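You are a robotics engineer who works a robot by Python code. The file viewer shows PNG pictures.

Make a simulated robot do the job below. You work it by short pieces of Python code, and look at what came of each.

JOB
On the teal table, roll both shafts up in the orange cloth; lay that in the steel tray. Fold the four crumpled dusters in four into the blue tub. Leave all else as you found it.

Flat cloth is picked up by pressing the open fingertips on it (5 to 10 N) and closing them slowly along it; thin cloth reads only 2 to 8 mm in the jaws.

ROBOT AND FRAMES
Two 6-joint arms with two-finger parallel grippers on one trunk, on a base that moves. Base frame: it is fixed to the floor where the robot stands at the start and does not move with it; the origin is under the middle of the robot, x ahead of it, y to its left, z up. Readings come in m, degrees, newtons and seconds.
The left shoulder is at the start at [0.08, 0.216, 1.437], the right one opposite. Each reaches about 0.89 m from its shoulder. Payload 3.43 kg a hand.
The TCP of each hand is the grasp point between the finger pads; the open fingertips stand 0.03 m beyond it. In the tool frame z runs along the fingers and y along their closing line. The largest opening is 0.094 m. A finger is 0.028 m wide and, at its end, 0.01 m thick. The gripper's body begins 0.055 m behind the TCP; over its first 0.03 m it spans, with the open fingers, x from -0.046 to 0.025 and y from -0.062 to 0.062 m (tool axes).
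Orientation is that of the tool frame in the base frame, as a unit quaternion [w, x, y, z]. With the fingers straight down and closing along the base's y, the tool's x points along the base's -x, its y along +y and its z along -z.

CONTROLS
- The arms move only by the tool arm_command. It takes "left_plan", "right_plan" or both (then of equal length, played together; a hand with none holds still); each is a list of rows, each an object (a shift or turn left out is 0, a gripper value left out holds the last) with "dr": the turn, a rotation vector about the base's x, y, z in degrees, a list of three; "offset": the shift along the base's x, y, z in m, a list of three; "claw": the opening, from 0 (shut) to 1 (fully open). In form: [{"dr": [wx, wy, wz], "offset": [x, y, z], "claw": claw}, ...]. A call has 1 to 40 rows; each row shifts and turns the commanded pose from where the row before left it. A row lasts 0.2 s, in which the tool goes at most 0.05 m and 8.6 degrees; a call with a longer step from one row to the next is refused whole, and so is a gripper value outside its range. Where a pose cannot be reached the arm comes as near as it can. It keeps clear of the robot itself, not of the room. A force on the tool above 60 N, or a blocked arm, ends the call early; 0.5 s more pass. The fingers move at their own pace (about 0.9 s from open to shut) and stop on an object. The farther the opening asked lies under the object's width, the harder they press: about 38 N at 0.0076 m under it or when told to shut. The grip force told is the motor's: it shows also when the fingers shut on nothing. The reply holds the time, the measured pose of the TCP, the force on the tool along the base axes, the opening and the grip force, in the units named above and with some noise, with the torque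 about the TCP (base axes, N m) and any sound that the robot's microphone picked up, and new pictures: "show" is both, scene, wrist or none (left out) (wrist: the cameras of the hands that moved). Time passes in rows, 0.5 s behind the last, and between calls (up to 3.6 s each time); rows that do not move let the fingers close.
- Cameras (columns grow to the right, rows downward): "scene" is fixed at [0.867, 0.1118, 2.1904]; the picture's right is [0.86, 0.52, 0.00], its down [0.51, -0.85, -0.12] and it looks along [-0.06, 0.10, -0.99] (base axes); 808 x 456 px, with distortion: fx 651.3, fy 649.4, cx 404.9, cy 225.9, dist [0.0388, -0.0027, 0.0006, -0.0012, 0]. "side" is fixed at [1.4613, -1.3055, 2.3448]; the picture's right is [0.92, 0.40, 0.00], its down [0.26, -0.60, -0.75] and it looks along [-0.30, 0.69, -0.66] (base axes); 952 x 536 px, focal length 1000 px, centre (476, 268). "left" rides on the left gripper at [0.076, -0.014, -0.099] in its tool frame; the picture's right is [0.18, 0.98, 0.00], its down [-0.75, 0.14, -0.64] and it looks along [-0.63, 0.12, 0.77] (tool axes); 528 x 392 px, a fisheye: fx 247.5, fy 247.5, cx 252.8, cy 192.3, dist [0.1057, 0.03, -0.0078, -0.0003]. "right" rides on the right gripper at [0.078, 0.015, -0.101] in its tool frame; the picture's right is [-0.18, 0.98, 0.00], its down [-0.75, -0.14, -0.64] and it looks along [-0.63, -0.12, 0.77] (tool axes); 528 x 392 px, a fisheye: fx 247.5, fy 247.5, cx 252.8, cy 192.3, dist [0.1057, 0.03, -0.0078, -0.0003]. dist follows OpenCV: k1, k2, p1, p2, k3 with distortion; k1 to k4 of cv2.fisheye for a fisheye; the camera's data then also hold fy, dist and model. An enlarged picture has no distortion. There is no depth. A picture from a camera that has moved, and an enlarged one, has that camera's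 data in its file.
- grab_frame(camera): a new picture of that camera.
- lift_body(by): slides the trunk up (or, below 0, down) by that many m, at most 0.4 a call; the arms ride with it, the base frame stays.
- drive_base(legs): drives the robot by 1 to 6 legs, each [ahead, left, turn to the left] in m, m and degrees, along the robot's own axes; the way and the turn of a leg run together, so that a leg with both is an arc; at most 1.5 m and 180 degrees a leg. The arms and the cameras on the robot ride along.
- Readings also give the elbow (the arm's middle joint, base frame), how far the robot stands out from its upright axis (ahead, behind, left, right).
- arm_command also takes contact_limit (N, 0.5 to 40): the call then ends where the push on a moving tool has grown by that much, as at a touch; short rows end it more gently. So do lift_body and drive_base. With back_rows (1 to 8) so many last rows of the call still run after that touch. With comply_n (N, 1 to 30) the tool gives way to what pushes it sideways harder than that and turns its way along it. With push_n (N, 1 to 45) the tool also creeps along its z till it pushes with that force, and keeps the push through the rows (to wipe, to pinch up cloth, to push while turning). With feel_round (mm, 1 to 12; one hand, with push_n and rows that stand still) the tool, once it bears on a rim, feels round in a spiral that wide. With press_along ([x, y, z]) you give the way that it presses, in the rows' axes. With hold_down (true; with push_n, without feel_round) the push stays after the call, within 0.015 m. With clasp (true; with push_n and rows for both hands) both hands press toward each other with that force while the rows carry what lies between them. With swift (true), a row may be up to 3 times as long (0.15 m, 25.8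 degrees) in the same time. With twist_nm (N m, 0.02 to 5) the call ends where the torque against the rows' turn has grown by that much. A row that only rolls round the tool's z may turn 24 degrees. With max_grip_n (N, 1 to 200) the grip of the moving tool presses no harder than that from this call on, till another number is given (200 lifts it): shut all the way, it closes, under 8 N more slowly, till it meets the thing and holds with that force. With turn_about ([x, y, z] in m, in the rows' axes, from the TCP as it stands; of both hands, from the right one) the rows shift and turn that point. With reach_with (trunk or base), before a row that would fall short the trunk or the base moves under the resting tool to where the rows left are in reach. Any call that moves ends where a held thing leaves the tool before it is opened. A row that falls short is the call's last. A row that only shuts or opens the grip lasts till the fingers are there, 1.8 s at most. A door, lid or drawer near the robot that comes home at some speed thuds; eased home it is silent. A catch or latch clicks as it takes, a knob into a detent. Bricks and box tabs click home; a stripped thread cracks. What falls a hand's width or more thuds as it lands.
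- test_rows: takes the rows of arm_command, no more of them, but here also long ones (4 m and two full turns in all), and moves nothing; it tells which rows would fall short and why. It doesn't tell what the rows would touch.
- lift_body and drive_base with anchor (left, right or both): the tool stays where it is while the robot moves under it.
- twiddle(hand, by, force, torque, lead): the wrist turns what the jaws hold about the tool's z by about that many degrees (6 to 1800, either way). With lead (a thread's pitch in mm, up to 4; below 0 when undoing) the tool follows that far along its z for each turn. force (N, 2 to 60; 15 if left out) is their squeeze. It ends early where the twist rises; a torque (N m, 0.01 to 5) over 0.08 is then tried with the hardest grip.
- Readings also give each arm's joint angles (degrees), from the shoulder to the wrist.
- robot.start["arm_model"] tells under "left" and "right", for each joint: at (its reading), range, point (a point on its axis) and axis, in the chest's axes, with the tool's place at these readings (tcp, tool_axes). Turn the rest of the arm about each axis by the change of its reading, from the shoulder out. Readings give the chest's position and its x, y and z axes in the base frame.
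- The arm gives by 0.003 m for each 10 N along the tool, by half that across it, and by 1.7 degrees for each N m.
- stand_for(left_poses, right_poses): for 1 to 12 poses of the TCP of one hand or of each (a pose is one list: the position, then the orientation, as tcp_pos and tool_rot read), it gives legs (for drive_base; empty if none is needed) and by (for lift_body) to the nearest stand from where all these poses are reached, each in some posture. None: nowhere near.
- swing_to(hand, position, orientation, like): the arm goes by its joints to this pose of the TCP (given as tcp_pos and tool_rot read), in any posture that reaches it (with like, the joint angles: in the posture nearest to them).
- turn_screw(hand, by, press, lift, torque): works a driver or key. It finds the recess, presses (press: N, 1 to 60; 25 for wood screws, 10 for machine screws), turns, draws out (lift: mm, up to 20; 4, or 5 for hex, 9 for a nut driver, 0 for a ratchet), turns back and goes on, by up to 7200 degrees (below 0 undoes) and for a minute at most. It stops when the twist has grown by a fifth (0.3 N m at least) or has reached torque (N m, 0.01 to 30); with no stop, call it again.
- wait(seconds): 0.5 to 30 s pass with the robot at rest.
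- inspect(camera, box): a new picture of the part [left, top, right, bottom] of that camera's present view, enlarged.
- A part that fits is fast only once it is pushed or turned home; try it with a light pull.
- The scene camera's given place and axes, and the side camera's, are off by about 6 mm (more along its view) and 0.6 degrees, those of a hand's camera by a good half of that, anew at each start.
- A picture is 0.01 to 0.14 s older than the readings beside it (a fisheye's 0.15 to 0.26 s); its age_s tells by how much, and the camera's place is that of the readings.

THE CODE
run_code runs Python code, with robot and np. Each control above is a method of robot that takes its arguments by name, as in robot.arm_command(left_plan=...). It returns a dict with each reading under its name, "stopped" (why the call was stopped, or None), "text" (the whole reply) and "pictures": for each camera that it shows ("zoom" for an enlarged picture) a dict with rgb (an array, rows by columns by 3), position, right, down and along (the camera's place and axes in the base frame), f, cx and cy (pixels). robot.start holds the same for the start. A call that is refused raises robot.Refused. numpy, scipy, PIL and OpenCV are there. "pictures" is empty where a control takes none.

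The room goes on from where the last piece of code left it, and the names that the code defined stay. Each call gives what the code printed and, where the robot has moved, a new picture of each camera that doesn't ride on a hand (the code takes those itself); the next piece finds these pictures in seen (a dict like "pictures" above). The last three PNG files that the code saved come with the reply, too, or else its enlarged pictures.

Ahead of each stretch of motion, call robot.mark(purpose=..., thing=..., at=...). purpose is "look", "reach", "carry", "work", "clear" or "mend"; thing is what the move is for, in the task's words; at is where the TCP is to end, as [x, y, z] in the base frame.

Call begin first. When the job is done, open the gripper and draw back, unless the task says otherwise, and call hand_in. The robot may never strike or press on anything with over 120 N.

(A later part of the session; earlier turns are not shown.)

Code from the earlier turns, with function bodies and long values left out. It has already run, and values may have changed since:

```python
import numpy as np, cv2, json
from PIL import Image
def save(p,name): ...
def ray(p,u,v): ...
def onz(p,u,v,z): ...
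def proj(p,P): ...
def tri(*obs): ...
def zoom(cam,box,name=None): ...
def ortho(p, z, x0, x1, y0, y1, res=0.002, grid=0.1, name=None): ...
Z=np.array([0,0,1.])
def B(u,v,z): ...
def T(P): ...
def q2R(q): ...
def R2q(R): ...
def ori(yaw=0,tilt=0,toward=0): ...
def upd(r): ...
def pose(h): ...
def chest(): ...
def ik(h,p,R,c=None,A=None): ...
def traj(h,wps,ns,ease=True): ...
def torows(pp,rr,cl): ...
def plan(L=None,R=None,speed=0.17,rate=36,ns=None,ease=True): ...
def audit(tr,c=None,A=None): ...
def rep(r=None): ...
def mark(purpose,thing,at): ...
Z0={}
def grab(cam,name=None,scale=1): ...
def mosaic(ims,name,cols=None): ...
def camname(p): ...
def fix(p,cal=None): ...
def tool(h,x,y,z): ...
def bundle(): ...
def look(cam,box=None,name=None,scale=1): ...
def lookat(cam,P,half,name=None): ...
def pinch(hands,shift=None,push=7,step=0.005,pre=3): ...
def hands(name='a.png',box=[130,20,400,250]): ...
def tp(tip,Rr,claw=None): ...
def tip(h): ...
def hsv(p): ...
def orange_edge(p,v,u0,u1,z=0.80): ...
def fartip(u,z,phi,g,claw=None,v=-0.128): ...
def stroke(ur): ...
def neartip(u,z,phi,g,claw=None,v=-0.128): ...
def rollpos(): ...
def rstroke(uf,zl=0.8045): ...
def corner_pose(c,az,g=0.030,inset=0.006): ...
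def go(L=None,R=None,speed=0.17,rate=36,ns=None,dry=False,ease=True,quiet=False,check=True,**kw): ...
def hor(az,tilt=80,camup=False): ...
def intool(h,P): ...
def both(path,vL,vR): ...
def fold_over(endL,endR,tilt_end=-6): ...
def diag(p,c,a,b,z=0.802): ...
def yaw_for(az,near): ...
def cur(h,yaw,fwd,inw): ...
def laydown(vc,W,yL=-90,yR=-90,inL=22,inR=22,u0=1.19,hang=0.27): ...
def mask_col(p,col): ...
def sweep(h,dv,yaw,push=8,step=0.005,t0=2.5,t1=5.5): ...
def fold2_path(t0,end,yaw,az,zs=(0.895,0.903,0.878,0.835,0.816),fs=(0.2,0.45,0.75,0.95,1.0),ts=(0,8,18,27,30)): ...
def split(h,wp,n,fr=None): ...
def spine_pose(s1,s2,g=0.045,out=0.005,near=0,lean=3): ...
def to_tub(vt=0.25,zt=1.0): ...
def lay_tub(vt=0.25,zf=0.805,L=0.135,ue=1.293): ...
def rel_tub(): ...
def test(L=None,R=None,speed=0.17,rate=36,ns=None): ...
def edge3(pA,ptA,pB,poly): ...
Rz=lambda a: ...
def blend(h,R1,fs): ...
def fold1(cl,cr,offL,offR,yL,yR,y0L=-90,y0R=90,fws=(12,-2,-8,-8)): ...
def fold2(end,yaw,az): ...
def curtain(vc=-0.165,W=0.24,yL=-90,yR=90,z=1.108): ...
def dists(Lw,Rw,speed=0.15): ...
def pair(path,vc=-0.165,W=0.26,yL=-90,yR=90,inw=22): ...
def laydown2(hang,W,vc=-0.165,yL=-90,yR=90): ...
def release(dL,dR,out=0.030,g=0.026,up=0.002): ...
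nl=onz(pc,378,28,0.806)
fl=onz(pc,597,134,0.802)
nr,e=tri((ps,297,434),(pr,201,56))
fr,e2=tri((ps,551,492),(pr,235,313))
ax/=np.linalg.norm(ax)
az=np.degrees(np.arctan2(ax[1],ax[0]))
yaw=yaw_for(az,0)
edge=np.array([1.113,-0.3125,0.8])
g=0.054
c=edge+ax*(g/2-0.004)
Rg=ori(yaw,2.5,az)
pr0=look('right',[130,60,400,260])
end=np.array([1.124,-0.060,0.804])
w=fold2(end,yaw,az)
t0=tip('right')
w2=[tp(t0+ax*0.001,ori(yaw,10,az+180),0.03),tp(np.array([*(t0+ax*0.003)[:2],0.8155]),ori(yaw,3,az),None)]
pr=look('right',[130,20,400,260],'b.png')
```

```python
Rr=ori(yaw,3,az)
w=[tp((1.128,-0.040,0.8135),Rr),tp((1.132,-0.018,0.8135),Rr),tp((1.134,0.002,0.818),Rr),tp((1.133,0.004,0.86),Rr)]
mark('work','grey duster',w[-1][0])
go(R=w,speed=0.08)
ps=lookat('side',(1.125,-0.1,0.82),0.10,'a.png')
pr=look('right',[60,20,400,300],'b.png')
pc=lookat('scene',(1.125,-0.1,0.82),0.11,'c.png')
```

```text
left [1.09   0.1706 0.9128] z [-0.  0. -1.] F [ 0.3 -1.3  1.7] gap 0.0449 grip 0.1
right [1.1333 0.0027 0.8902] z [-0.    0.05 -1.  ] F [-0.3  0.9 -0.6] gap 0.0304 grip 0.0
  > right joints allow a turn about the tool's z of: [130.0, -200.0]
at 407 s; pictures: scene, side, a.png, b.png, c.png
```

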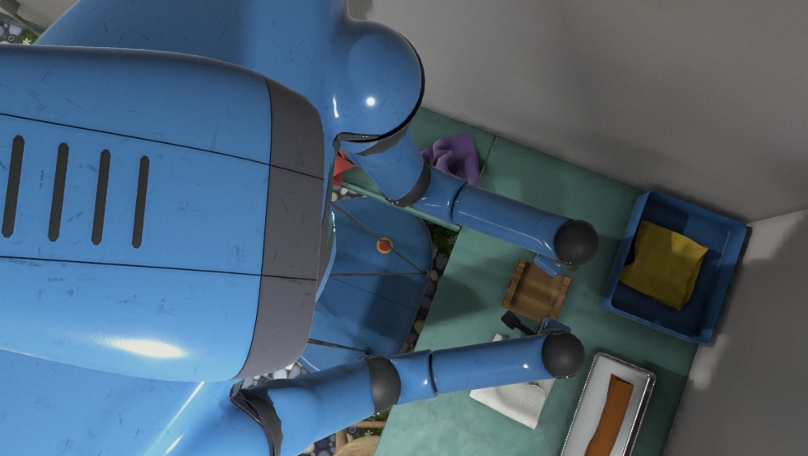

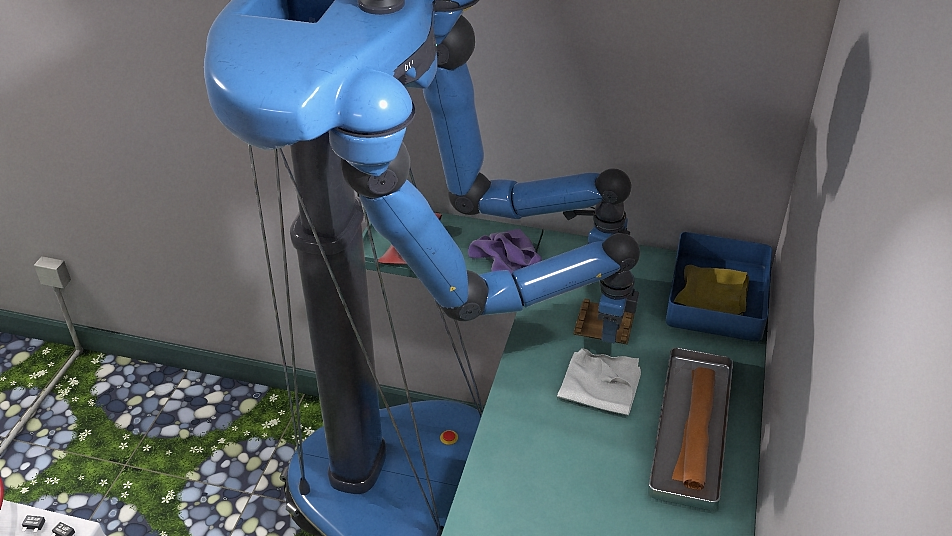

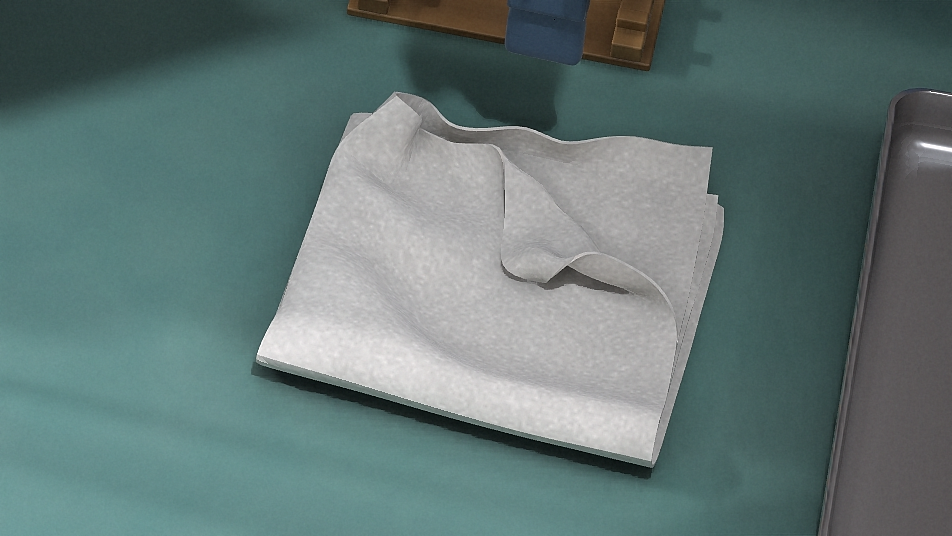

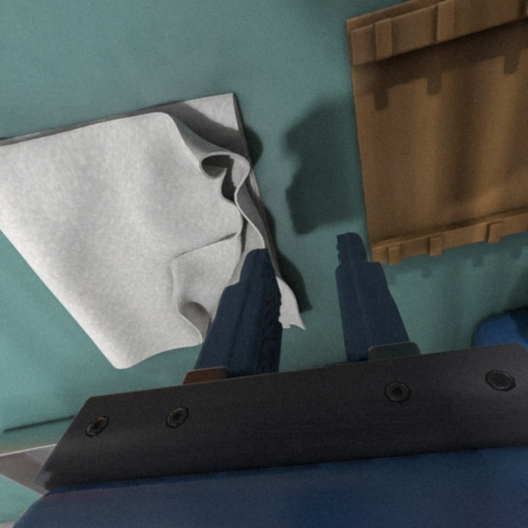

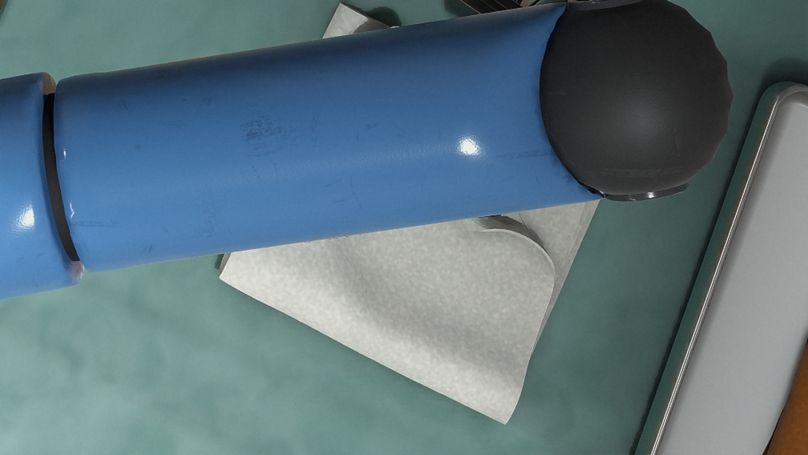

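```python
s1,e1=tri((ps,257,358),(pc,219,279)); s2,e2=tri((ps,653,465),(pc,507,423)); print(s1,e1,s2,e2)
c,dv,az,yaw,Rg=spine_pose(s1,s2,g=0.047); print(c,dv,az,yaw)
Lw=[(np.array([1.095,0.12,0.925]),ori(-12),0.047),(np.array([1.115,-0.06,0.92]),ori(-8),None),tp((c[0],c[1],0.85),Rg),tp((c[0],c[1],0.812),Rg)]
Rw=[(np.array([1.12,-0.13,0.93]),ori(-3),None),(np.array([1.11,-0.31,0.96]),ori(8,12,20),None),tp((1.12,-0.37,0.955),hor(20,35)),tp((1.12,-0.37,0.955),hor(20,35))]
test(Lw,Rw,0.2)
mark('reach','grey duster',Lw[-1][0])
go(L=Lw,R=Rw,speed=[0.2,0.2,0.2,0.1],quiet=True)
pl0=look('left',[130,60,400,260])
sweep('left',dv,yaw,push=8,t0=3,t1=5)
pl=look('left',[130,60,400,260]); mosaic([pl0,pl],'b.png')
ps=lookat('side',(1.125,-0.12,0.82),0.08,'a.png')
```

```text
[ 1.0529 -0.1538  0.8115] 0.0001627685461054538 [ 1.2005 -0.166   0.8093] 0.000610146081141596
[ 1.1282 -0.1415  0.8104] [0.0824 0.9966 0.    ] 85.27404051160721 -4.725959488392789
[4 5 4 1] 14 every row is in reach
left jmin [ -41.    2.   60.   -2. -113.  -16.] jmax [ -3.  28. 110.  -0. -90.  36.] jend [-41.  28.  60.  -2. -90.  36.] elbow vmax 0.182 zmin 1.036 wrist vmax 0.170 cam vmax 0.181 zmin 0.940
right jmin [ -31.   -4.   84.    0. -113.  -45.] jmax [ 33.  18. 122.  27. -94.  34.] jend [ 33.  -4. 122.  27. -94. -45.] elbow vmax -0.171 zmin 1.033 wrist vmax -0.008 cam vmax 0.016 zmin 0.992
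left [ 1.1299 -0.1249  0.8331] z [ 0.02  0.08 -1.  ] F [ 1.3 -4.4  5.5] gap 0.0035 grip 16.2
right [ 1.104  -0.3766  0.9797] z [ 0.54  0.19 -0.82] F [-0.7  0.4  3.6] gap 0.0304 grip 0.0
  > left joints allow a turn about the tool's z of: [200.0, -130.0]
b.png tile 528 528
at 413 s; pictures: scene, side, b.png, a.png
```

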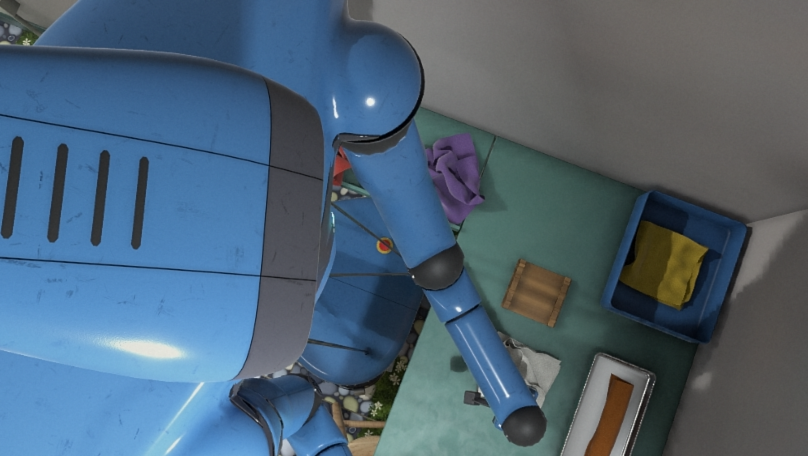

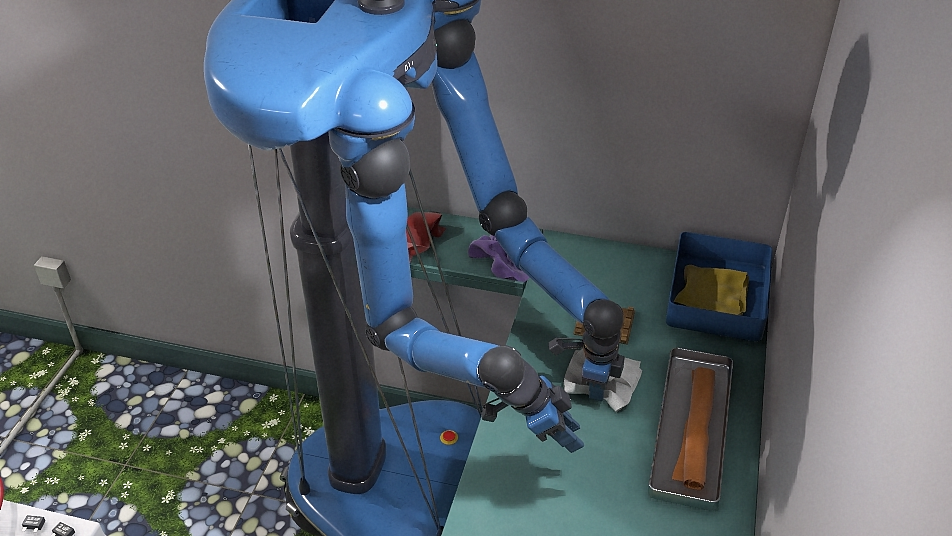

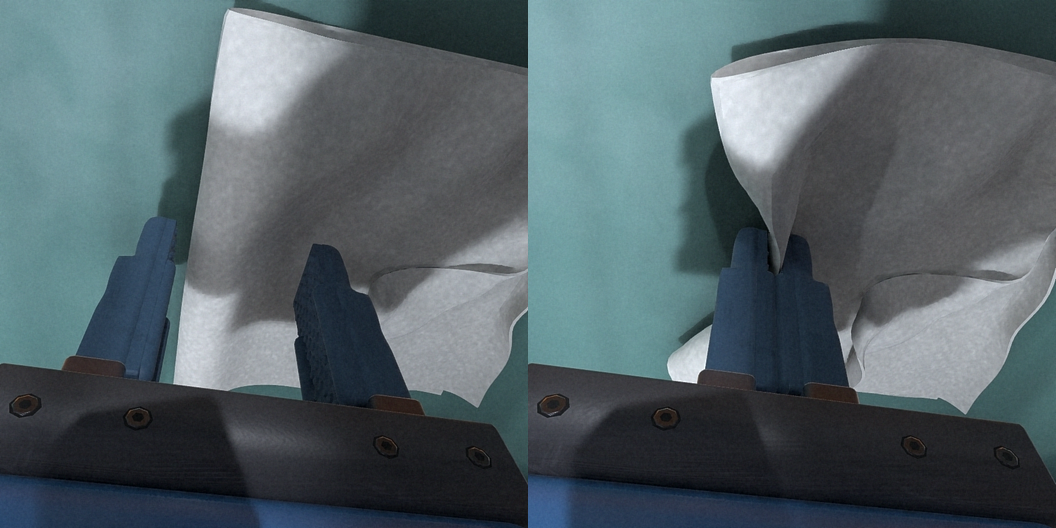

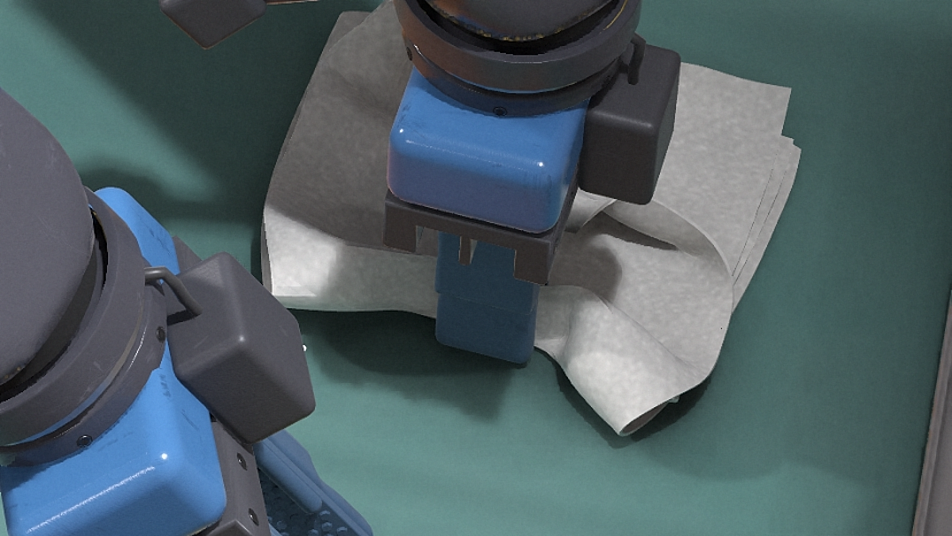

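```python
t0=tip('left')
w=[tp((t0[0]+0.003,t0[1]+0.025,0.865),ori(yaw,7,az-10)),tp((t0[0]+0.02,t0[1]+0.07,0.95),ori(-18,15,28)),tp((1.21,0.05,1.02),ori(-55,26,4))]
mark('carry','grey duster',(1.29,0.25,0.86))
go(L=w,speed=[0.12,0.14,0.14])
pl=look('left',[100,0,430,300],'b.png')
ps=lookat('side',(1.21,0.05,0.95),0.1,'a.png')
pc=lookat('scene',(1.21,0.05,0.95),0.1,'c.png')
```

```text
left [1.1963 0.0514 1.0439] z [ 0.44  0.04 -0.9 ] F [ 0.3 -1.2  0.9] gap 0.0035 grip 15.7
right [ 1.1044 -0.3761  0.9798] z [ 0.54  0.19 -0.82] F [-1.9  0.7  3.6] gap 0.0304 grip 0.1
  > left joints allow a turn about the tool's z of: [130.0, -210.0]
at 417 s; pictures: scene, side, b.png, a.png, c.png
```

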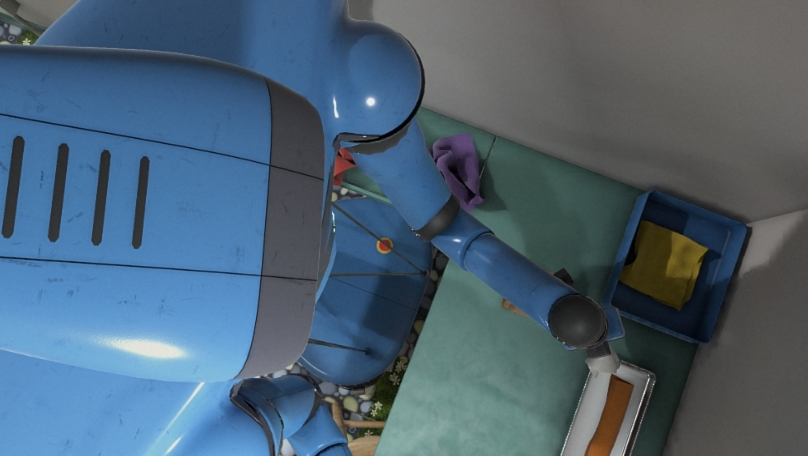

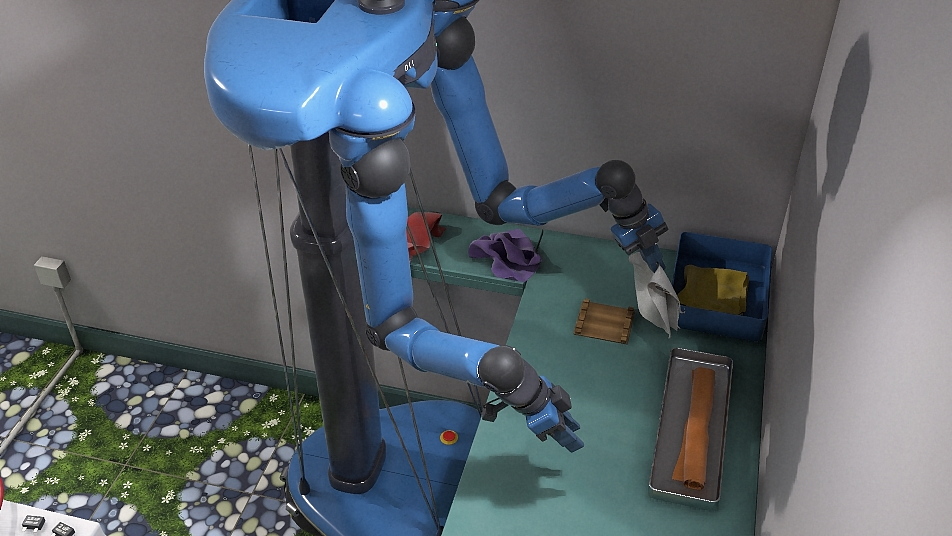

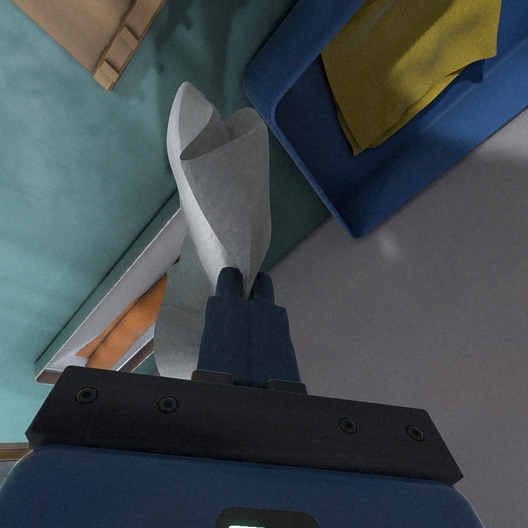

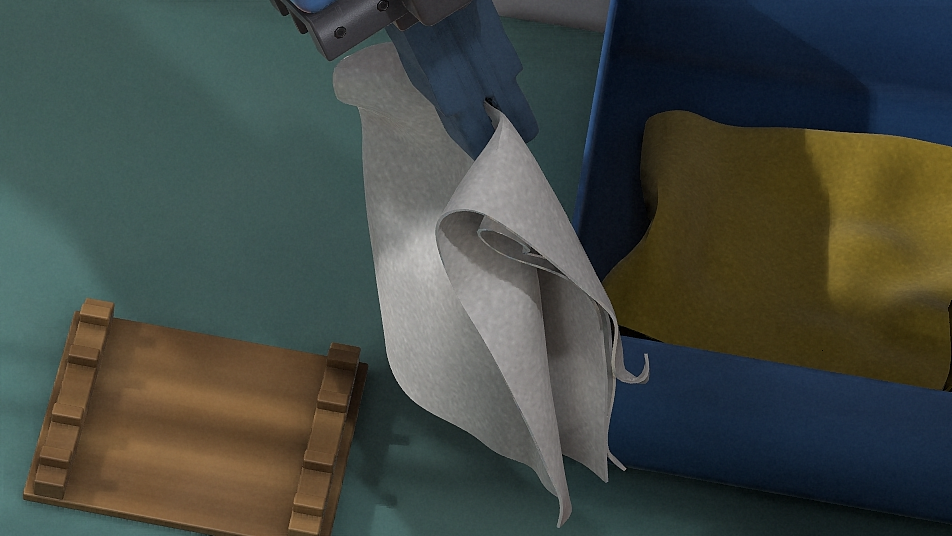

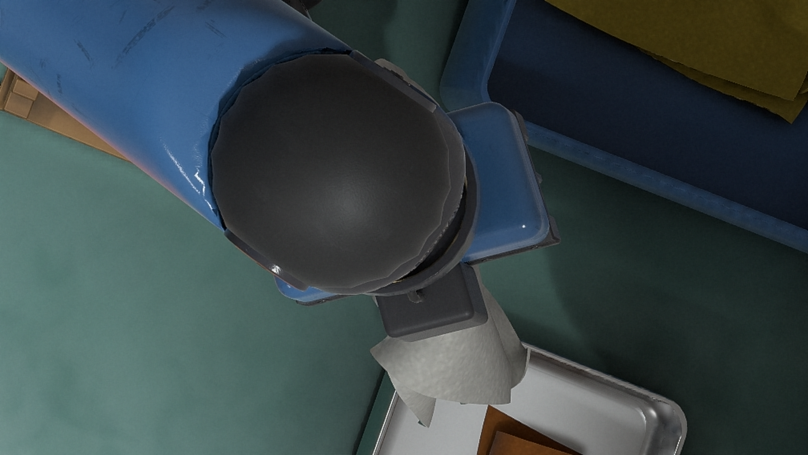

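```python
w=[tp((1.33,0.20,1.03),ori(-82,31,0)),tp((1.39,0.252,1.012),ori(-90,33,0))]
go(L=w,speed=[0.16,0.10],quiet=True)
ps0=lookat('side',(1.37,0.25,0.92),0.12,'c.png')
def lay_tub(vt=0.25,zf=0.805,L=0.135,ue=1.293):
    P=[(1.412,zf+L+0.030,33),(1.420,zf+L+0.008,33),(1.392,zf+L-0.016,30),(1.350,zf+0.072,22),(1.312,zf+0.032,13),(ue,zf+0.012,8)]
    return [tp((u,vt,z),ori(-90,t,0)) for u,z,t in P]
w=lay_tub(vt=0.252,zf=0.816); test(w,None,0.1)
mark('carry','grey duster',w[-1][0])
go(L=w,speed=[0.08,0.08,0.12,0.13,0.12,0.08])
ps=lookat('side',(1.347,0.25,0.84),0.11,'a.png')
pl=look('left',[100,0,480,300],'b.png')
```

```text
[2 2 2 3 3 2] 14 every row is in reach
left jmin [  7.  29.  59.   1. -82. -97.] jmax [  7.  36.  81.   4. -69. -97.] jend [  7.  30.  59.   1. -81. -97.] elbow vmax 0.214 zmin 1.099 wrist vmax 0.253 cam vmax 0.328 zmin 0.954
left [1.2891 0.2513 0.8577] z [ 0.14  0.   -0.99] F [ 0.8 -0.4  1.4] gap 0.0035 grip 15.9
right [ 1.1046 -0.3764  0.9796] z [ 0.54  0.19 -0.82] F [-0.7  0.6  3.8] gap 0.0304 grip 0.0
  > left joints allow a turn about the tool's z of: [70.0, -270.0]
at 425 s; pictures: scene, side, c.png, a.png, b.png
```

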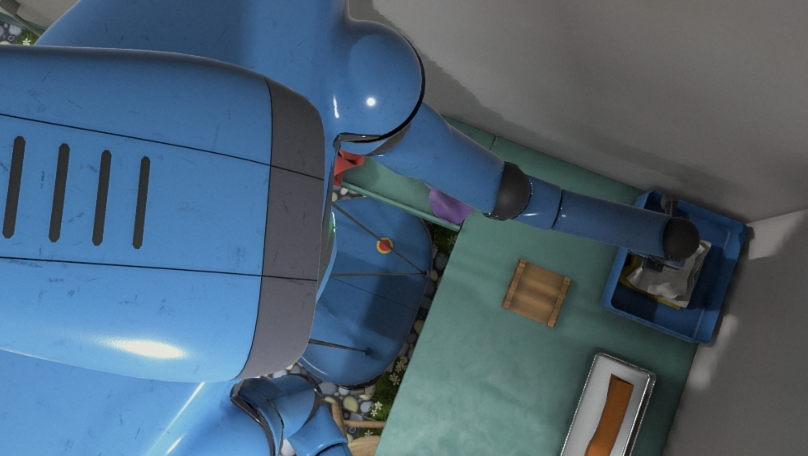

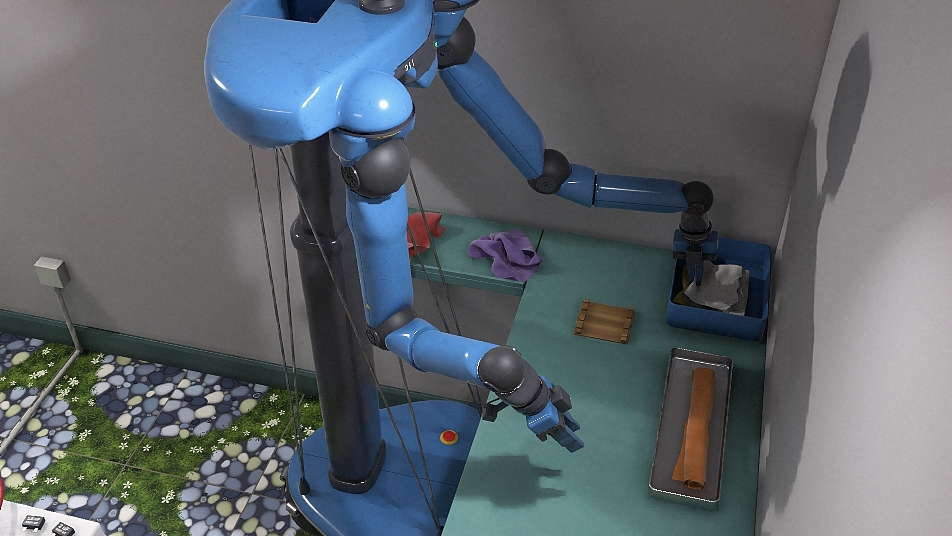

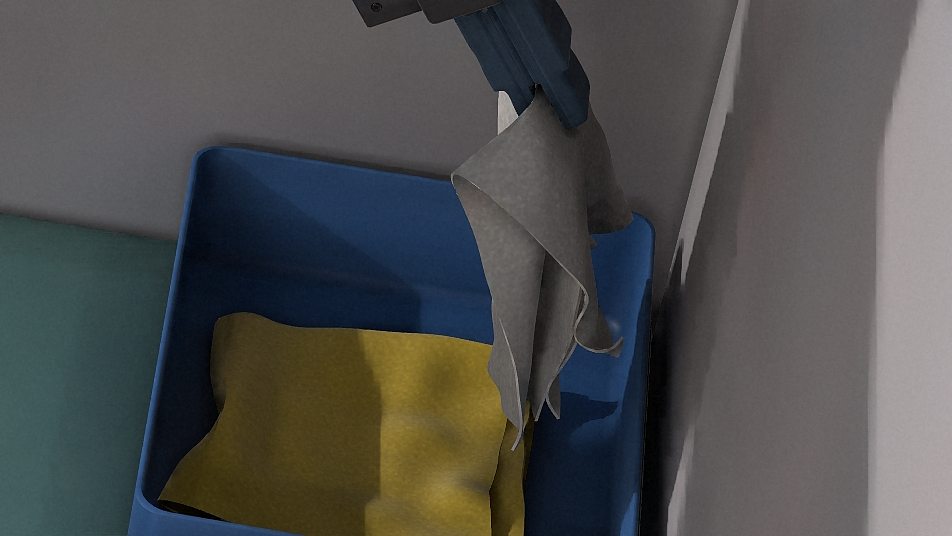

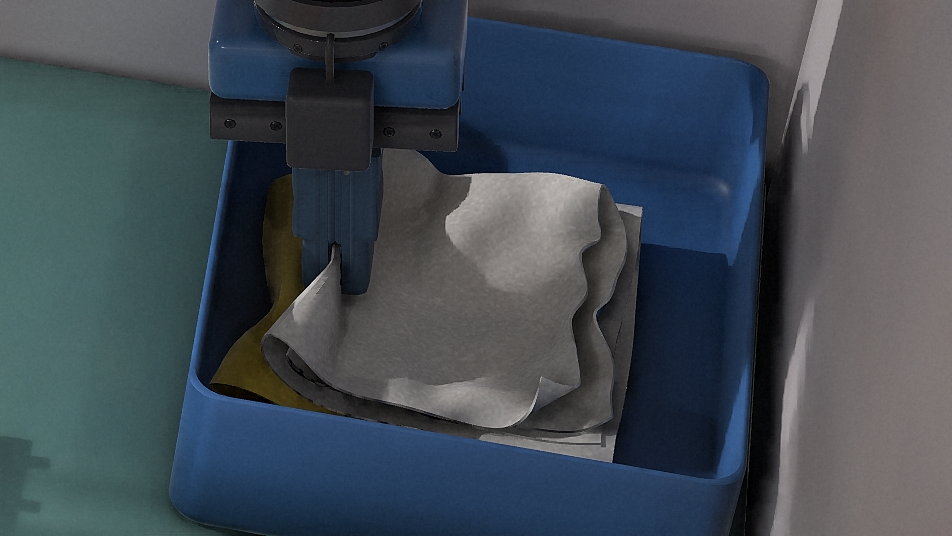

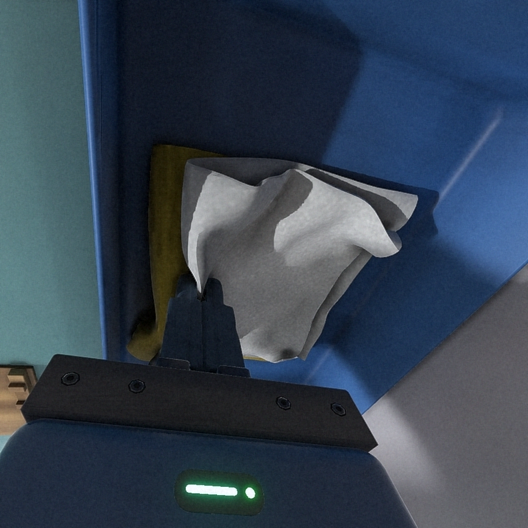

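```python
pp=lookat('side',(0.85,0.28,0.82),0.08,'a.png')
sp=dict(Z0['s_pur']); sp['cam']='scene'; sp=fix(sp); Image.fromarray(np.asarray(sp['rgb']).astype(np.uint8)).save('b.png')
sr=dict(Z0['s_red']); sr['cam']='scene'; sr=fix(sr)
dsf=dict(Z0['d_shelf']); dsf['cam']='side'; dsf=fix(dsf)
mosaic([sr,dsf],'c.png')
```

```text
c.png tile 952 536
at 425 s; pictures: a.png, b.png, c.png
```

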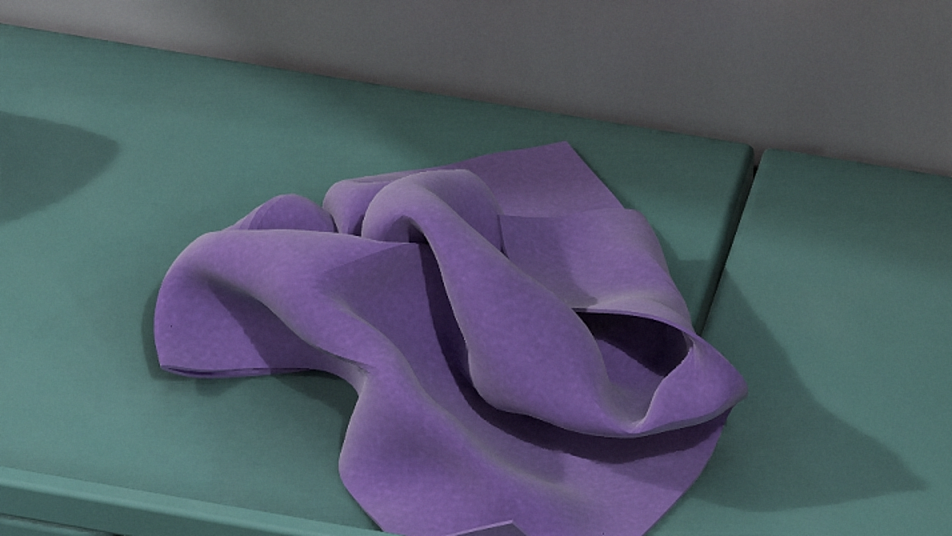

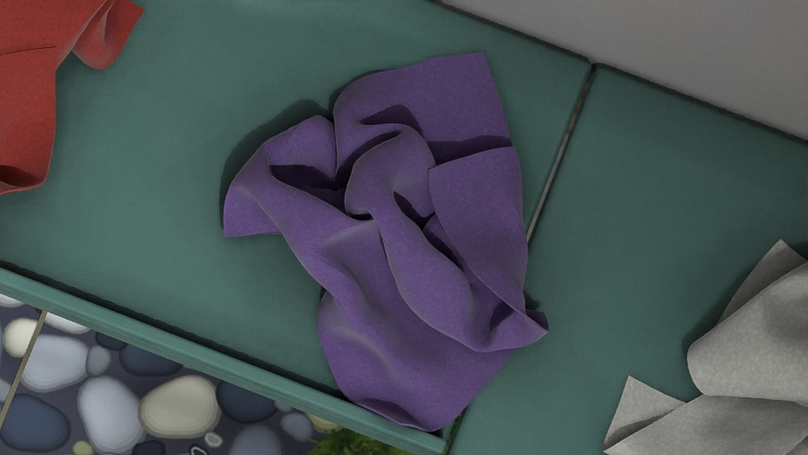

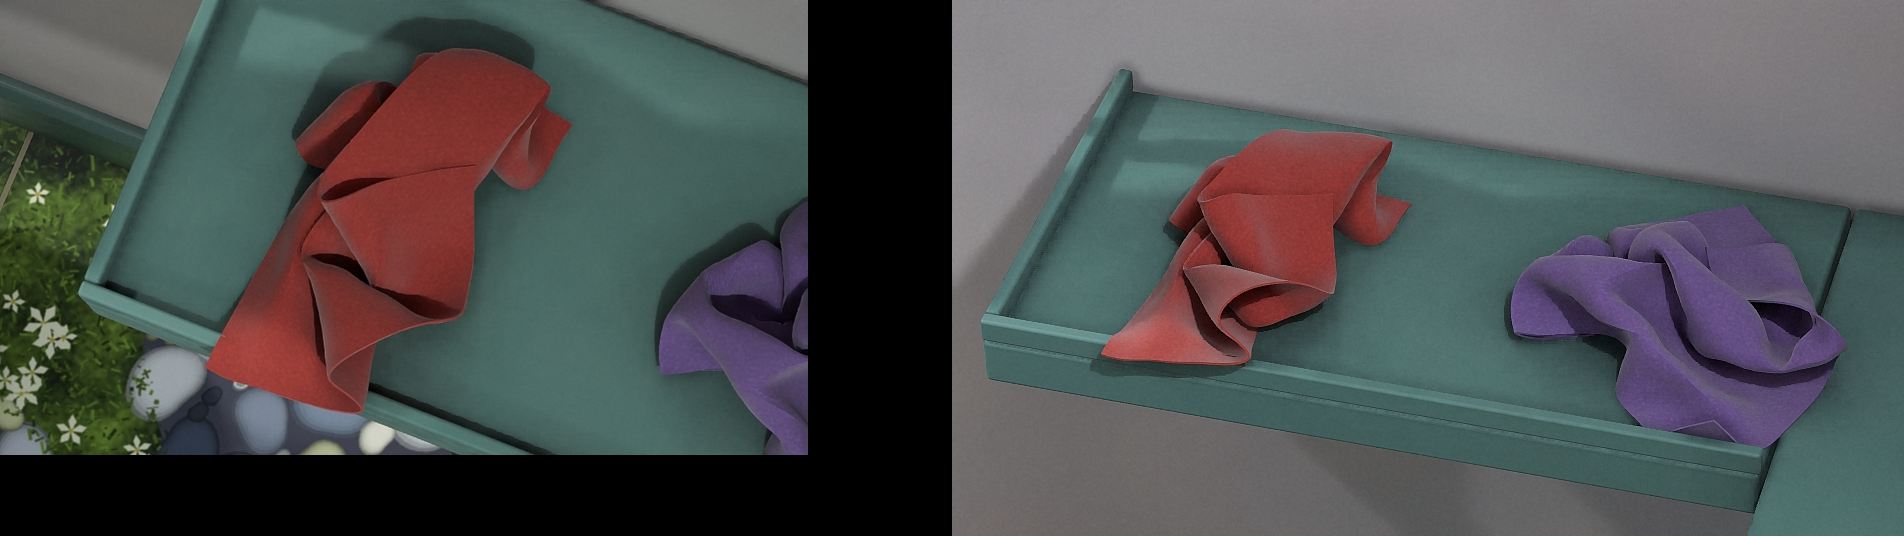

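```python
pp=lookat('side',(0.88,0.185,0.82),0.04,'a.png')
pq=lookat('scene',(0.88,0.185,0.82),0.05,'b.png')
am=robot.start['arm_model']['left']; print([ (j['range']) for j in (am['joints'] if isinstance(am,dict) and 'joints' in am else am)] if True else '')
```

```text
Traceback (most recent call last):
  File "code166", line 4, in <module>
    am=robot.start['arm_model']['left']; print([ (j['range']) for j in (am['joints'] if isinstance(am,dict) and 'joints' in am else am)] if True else '')
                                                  ~^^^^^^^^^
TypeError: string indices must be integers, not 'str'
at 425 s; pictures: a.png, b.png
```

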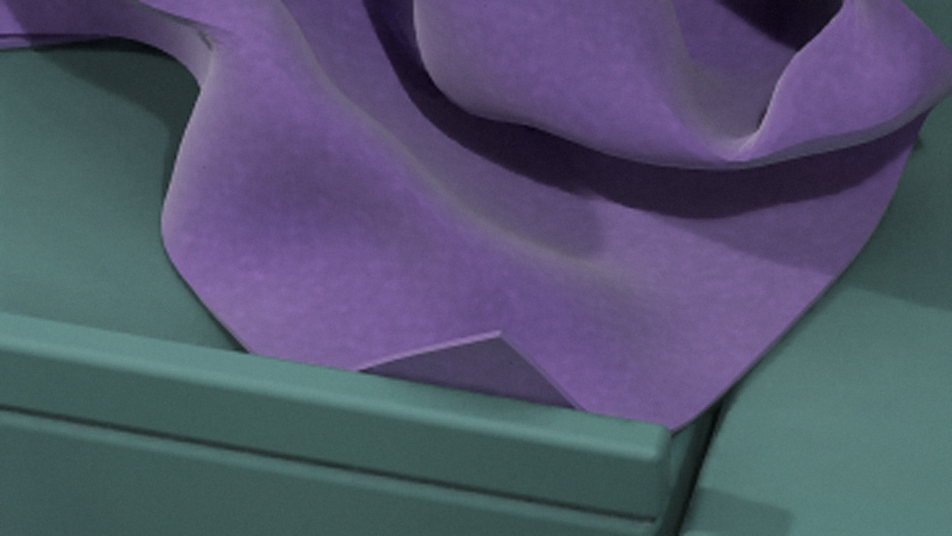

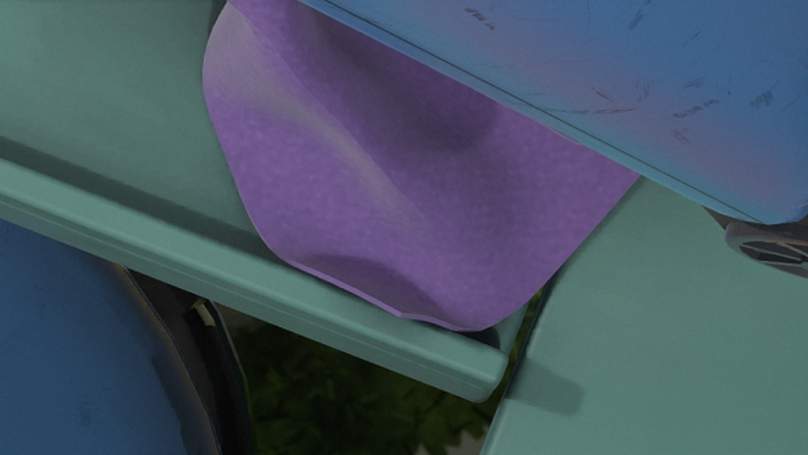

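```python
print(am if len(str(am))<2500 else str(am)[:2500])
P1,e=tri((pp,500,332),(pq,402,315)); print('purple corner',P1,e)
print('lip outer top end',tri((pp,662,452),(pq,486,397)))
print('lip inner top end',tri((pp,672,431),(pq,505,357)))
print('red corner',tri((sr,207,367),(dsf,1102-952,354)))
print('red other end',tri((sr,361,412),(dsf,1251-952,360)))
print('red flat',tri((sr,572,125),(dsf,1412-952,203)))
print('red raised',tri((sr,303,255),(dsf,1184-952,268)))
print('lip end',tri((sr,80,293),(dsf,983-952,322)))
```

```text
{'at': [23.06, -12.52, 0.0, 120.34, -0.03, -107.82, -23.05], 'range': [[-107.0, 107.0], [-66.0, 124.0], [0.0, 0.0], [2.0, 147.0], [-164.0, 164.0], [-115.0, 115.0], [-172.0, 172.0]], 'point': [[0.0797, 0.2155, 0.1021], [0.0797, 0.2155, 0.0002], [0.0581, 0.2063, -0.1059], [0.0407, 0.1989, -0.3616], [0.1402, 0.2413, -0.3657], [0.3293, 0.3218, -0.2996], [0.3293, 0.3218, -0.3696]], 'axis': [[-0.0002, -0.0001, 1.0], [0.3917, -0.9201, 0.0], [0.0, 0.0, 0.0], [0.3917, -0.9201, 0.0], [-0.8759, -0.3729, -0.3062], [0.3918, -0.9201, -0.0004], [0.0, -0.0004, 1.0]], 'slides': [False, False, False, False, False, False, False], 'tcp': [0.3293, 0.3219, -0.5046], 'tool_axes': [[-1.0, -0.0003, 0.0], [-0.0003, 1.0, 0.0004], [0.0, 0.0004, -1.0]]}
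purple corner [0.8857 0.1673 0.8258] 0.0004496514978458356
lip outer top end (array([0.9109, 0.1589, 0.815 ]), np.float64(0.0018030023145241187))
lip inner top end (array([0.911 , 0.1692, 0.8102]), np.float64(0.001057559303366687))
red corner (array([0.5636, 0.152 , 0.8133]), np.float64(0.0009970293094452105))
red other end (array([0.6422, 0.1578, 0.8215]), np.float64(0.0018550434052014466))
red flat (array([0.6799, 0.3283, 0.8002]), np.float64(0.001371931290066493))
red raised (array([0.5877, 0.217 , 0.8241]), np.float64(0.0009882989559906478))
lip end (array([0.4934, 0.1634, 0.8109]), np.float64(0.0015323341420231482))
at 425 s; pictures: none, as the robot has not moved
```

```python
def rel_tub():
    t0=tip('left'); Rr=ori(-90,6,0)
    return [tp(t0+np.array([0.003,0,0]),Rr,0.022),tp(t0+np.array([-0.002,0,0.02]),Rr),tp((t0[0]-0.008,t0[1],0.90),Rr)]
Rg=ori(-168)
w=rel_tub()+[tp((1.12,0.22,0.90),ori(-115,7,0),0.026),tp((0.95,0.18,0.885),ori(-155,5,0)),tp((P1[0],P1[1],0.86),Rg)]
test(w+[tp((P1[0],P1[1],0.817),Rg)],None,0.18)
```

```text
[1 1 2 5 6 2 2] 19 every row is in reach
left jmin [  -7.  -33.   55.   -0. -108. -162.] jmax [  7.  33. 135.   1. -81. -97.] jend [  -7.  -33.  126.    0.  -93. -162.] elbow vmax 0.212 zmin 1.033 wrist vmax 0.251 cam vmax 0.327 zmin 0.946
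at 425 s; pictures: scene, side
```

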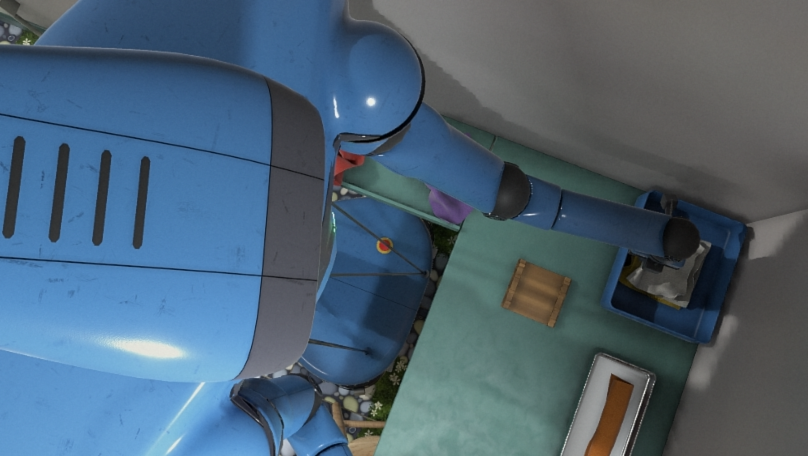

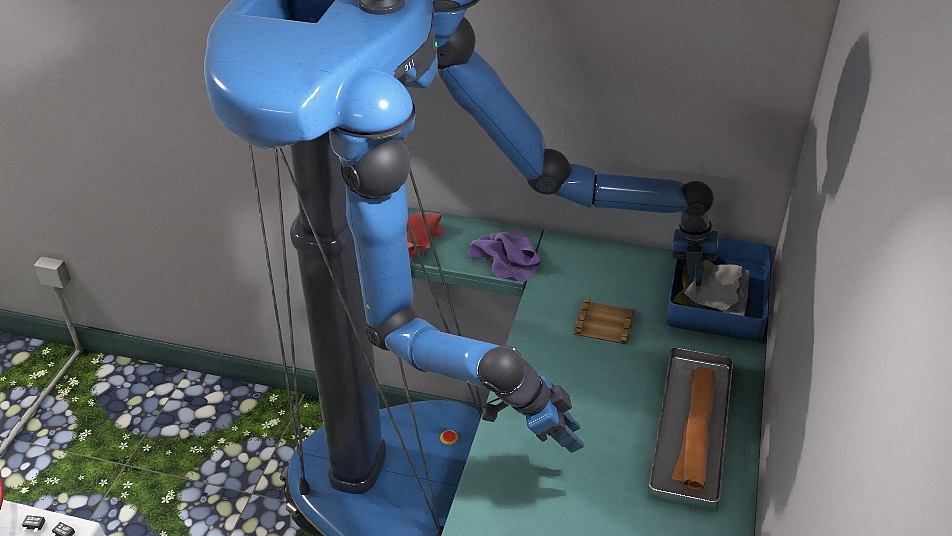

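```python
mark('clear','grey duster',w[2][0])
go(L=w[:3],speed=[0.05,0.08,0.15],ns=[3,2,3],quiet=True)
pt=look('left',[100,0,480,300])
mark('reach','purple duster',tp((P1[0],P1[1],0.817),Rg)[0])
w2=w[3:5]+[tp((P1[0]+0.003,P1[1],0.85),Rg),tp((P1[0],P1[1],0.832),Rg)]
go(L=w2,speed=[0.19,0.19,0.14,0.08])
ps=lookat('side',(0.885,0.175,0.83),0.04,'a.png')
pl=look('left',[170,80,350,260]); 
pc=lookat('scene',(1.347,0.25,0.83),0.13,'c.png'); mosaic([pl,pt],'b.png')
```

```text
left [0.8849 0.1668 0.8617] z [-0.  0. -1.] F [ 0.6 -0.5  2.2] gap 0.0264 grip 0.0
right [ 1.1041 -0.3764  0.9798] z [ 0.54  0.19 -0.82] F [-0.7  1.2  3.2] gap 0.0304 grip 0.1
  > left joints allow a turn about the tool's z of: [10.0, -330.0]
b.png tile 528 528
at 430 s; pictures: scene, side, a.png, c.png, b.png
```

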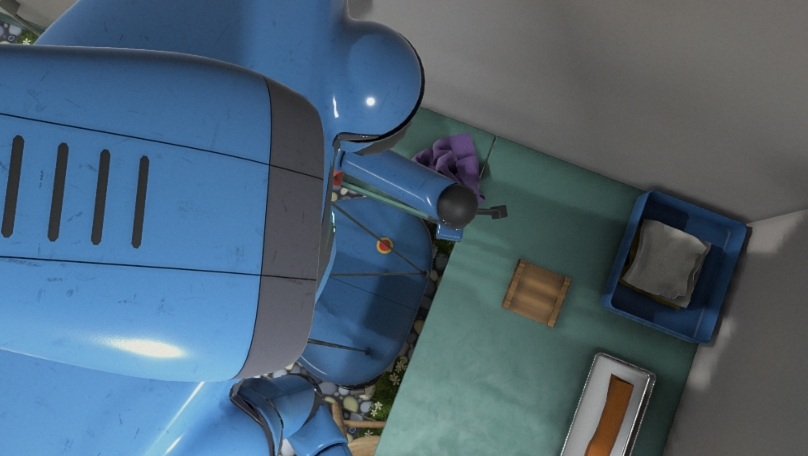

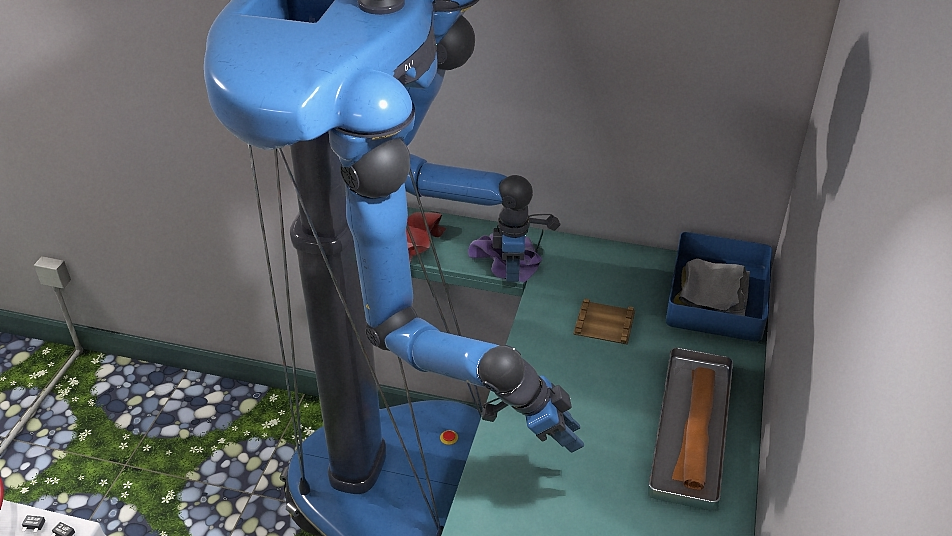

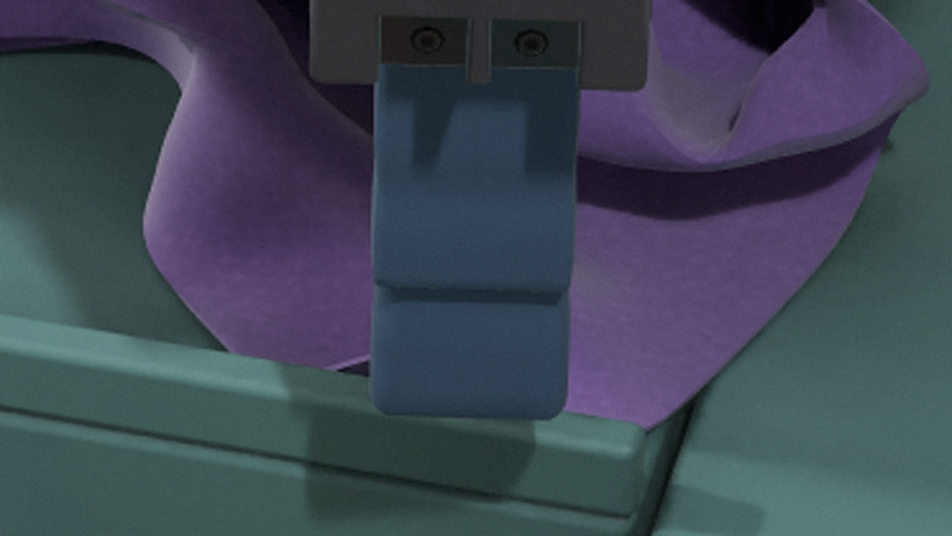

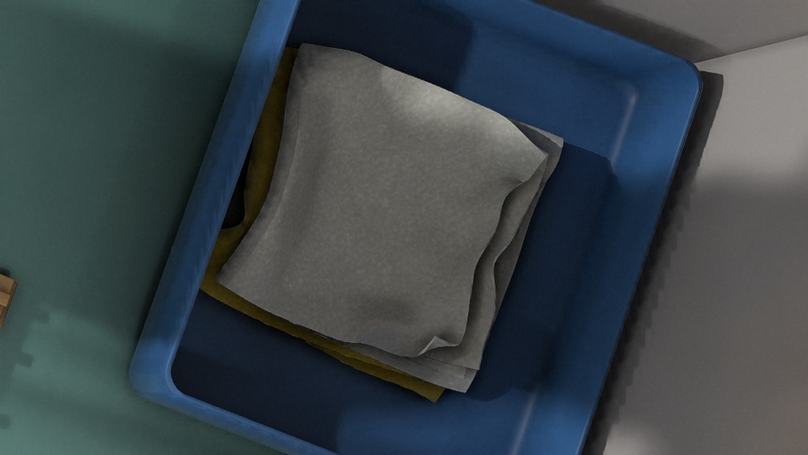

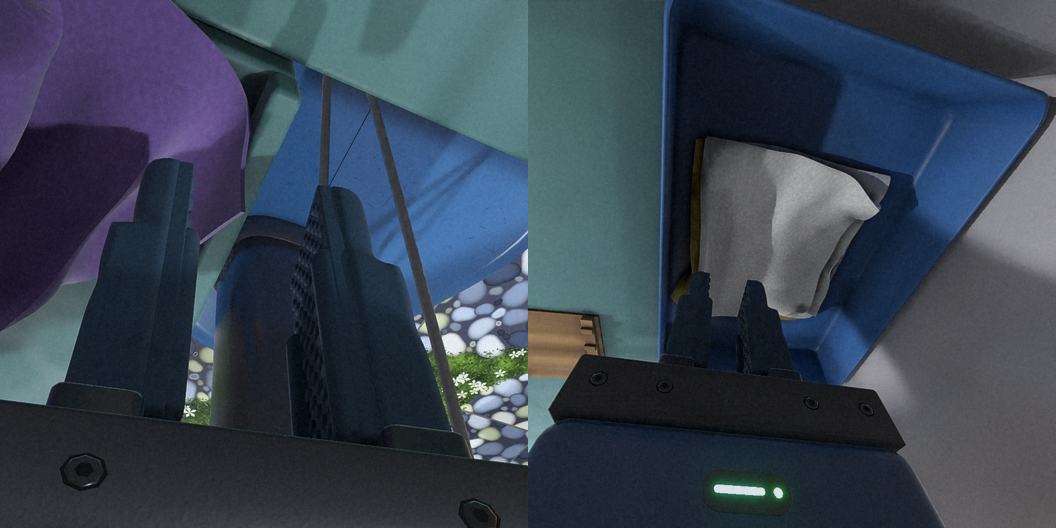

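```python
b0=onz(pp,500,494,0.80); print('lip foot',b0)
for q in [(500,428),(500,402)]:
    o,d=ray(pp,*q); print(q,[(o+d*(v-o[1])/d[1]).round(4) for v in (b0[1],b0[1]+0.002,b0[1]+0.008,b0[1]+0.01)])
print(onz(pq,400,367,0.80),onz(pq,400,345,0.813),onz(pq,400,318,0.813))
Pn,e=tri((pp,500,332),(pq,402,315),(pl,243,214)); print(Pn,e,intool('left',Pn))
```

```text
lip foot [0.8883 0.1608 0.8   ]
(500, 428) [array([0.888 , 0.1608, 0.813 ]), array([0.8876, 0.1628, 0.8112]), array([0.8863, 0.1688, 0.8057]), array([0.8859, 0.1708, 0.8039])]
(500, 402) [array([0.8879, 0.1608, 0.8181]), array([0.8874, 0.1628, 0.8163]), array([0.8862, 0.1688, 0.8108]), array([0.8858, 0.1708, 0.809 ])]
[0.8893 0.1597 0.8   ] [0.8874 0.1626 0.813 ] [0.8852 0.1682 0.813 ]
[0.8856 0.1676 0.8254] 0.0005267436937550749 [ 0.0009 -0.0005  0.0363]
at 430 s; pictures: none, as the robot has not moved
```

```python
q=np.array([0.8852,0.1678,0.8136])
go(L=[tp(q+Z*0.006,Rg,0.022),tp(q,Rg),tp(q,Rg,0.010),tp(q,Rg,0.0),tp(q,Rg)],ns=[2,2,1,1,3])
ps=lookat('side',(0.885,0.175,0.83),0.04,'a.png')
pl=look('left',[170,80,350,260],'b.png')
```

```text
left [0.8868 0.1671 0.8433] z [ 0.   -0.01 -1.  ] F [ 1.4 -2.6  0.4] gap 0.013 grip 37.8
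right [ 1.1045 -0.3765  0.9795] z [ 0.54  0.19 -0.82] F [-1.4  1.   3.2] gap 0.0304 grip 0.0
  > left joints allow a turn about the tool's z of: [10.0, -330.0]
at 437 s; pictures: scene, side, a.png, b.png
```

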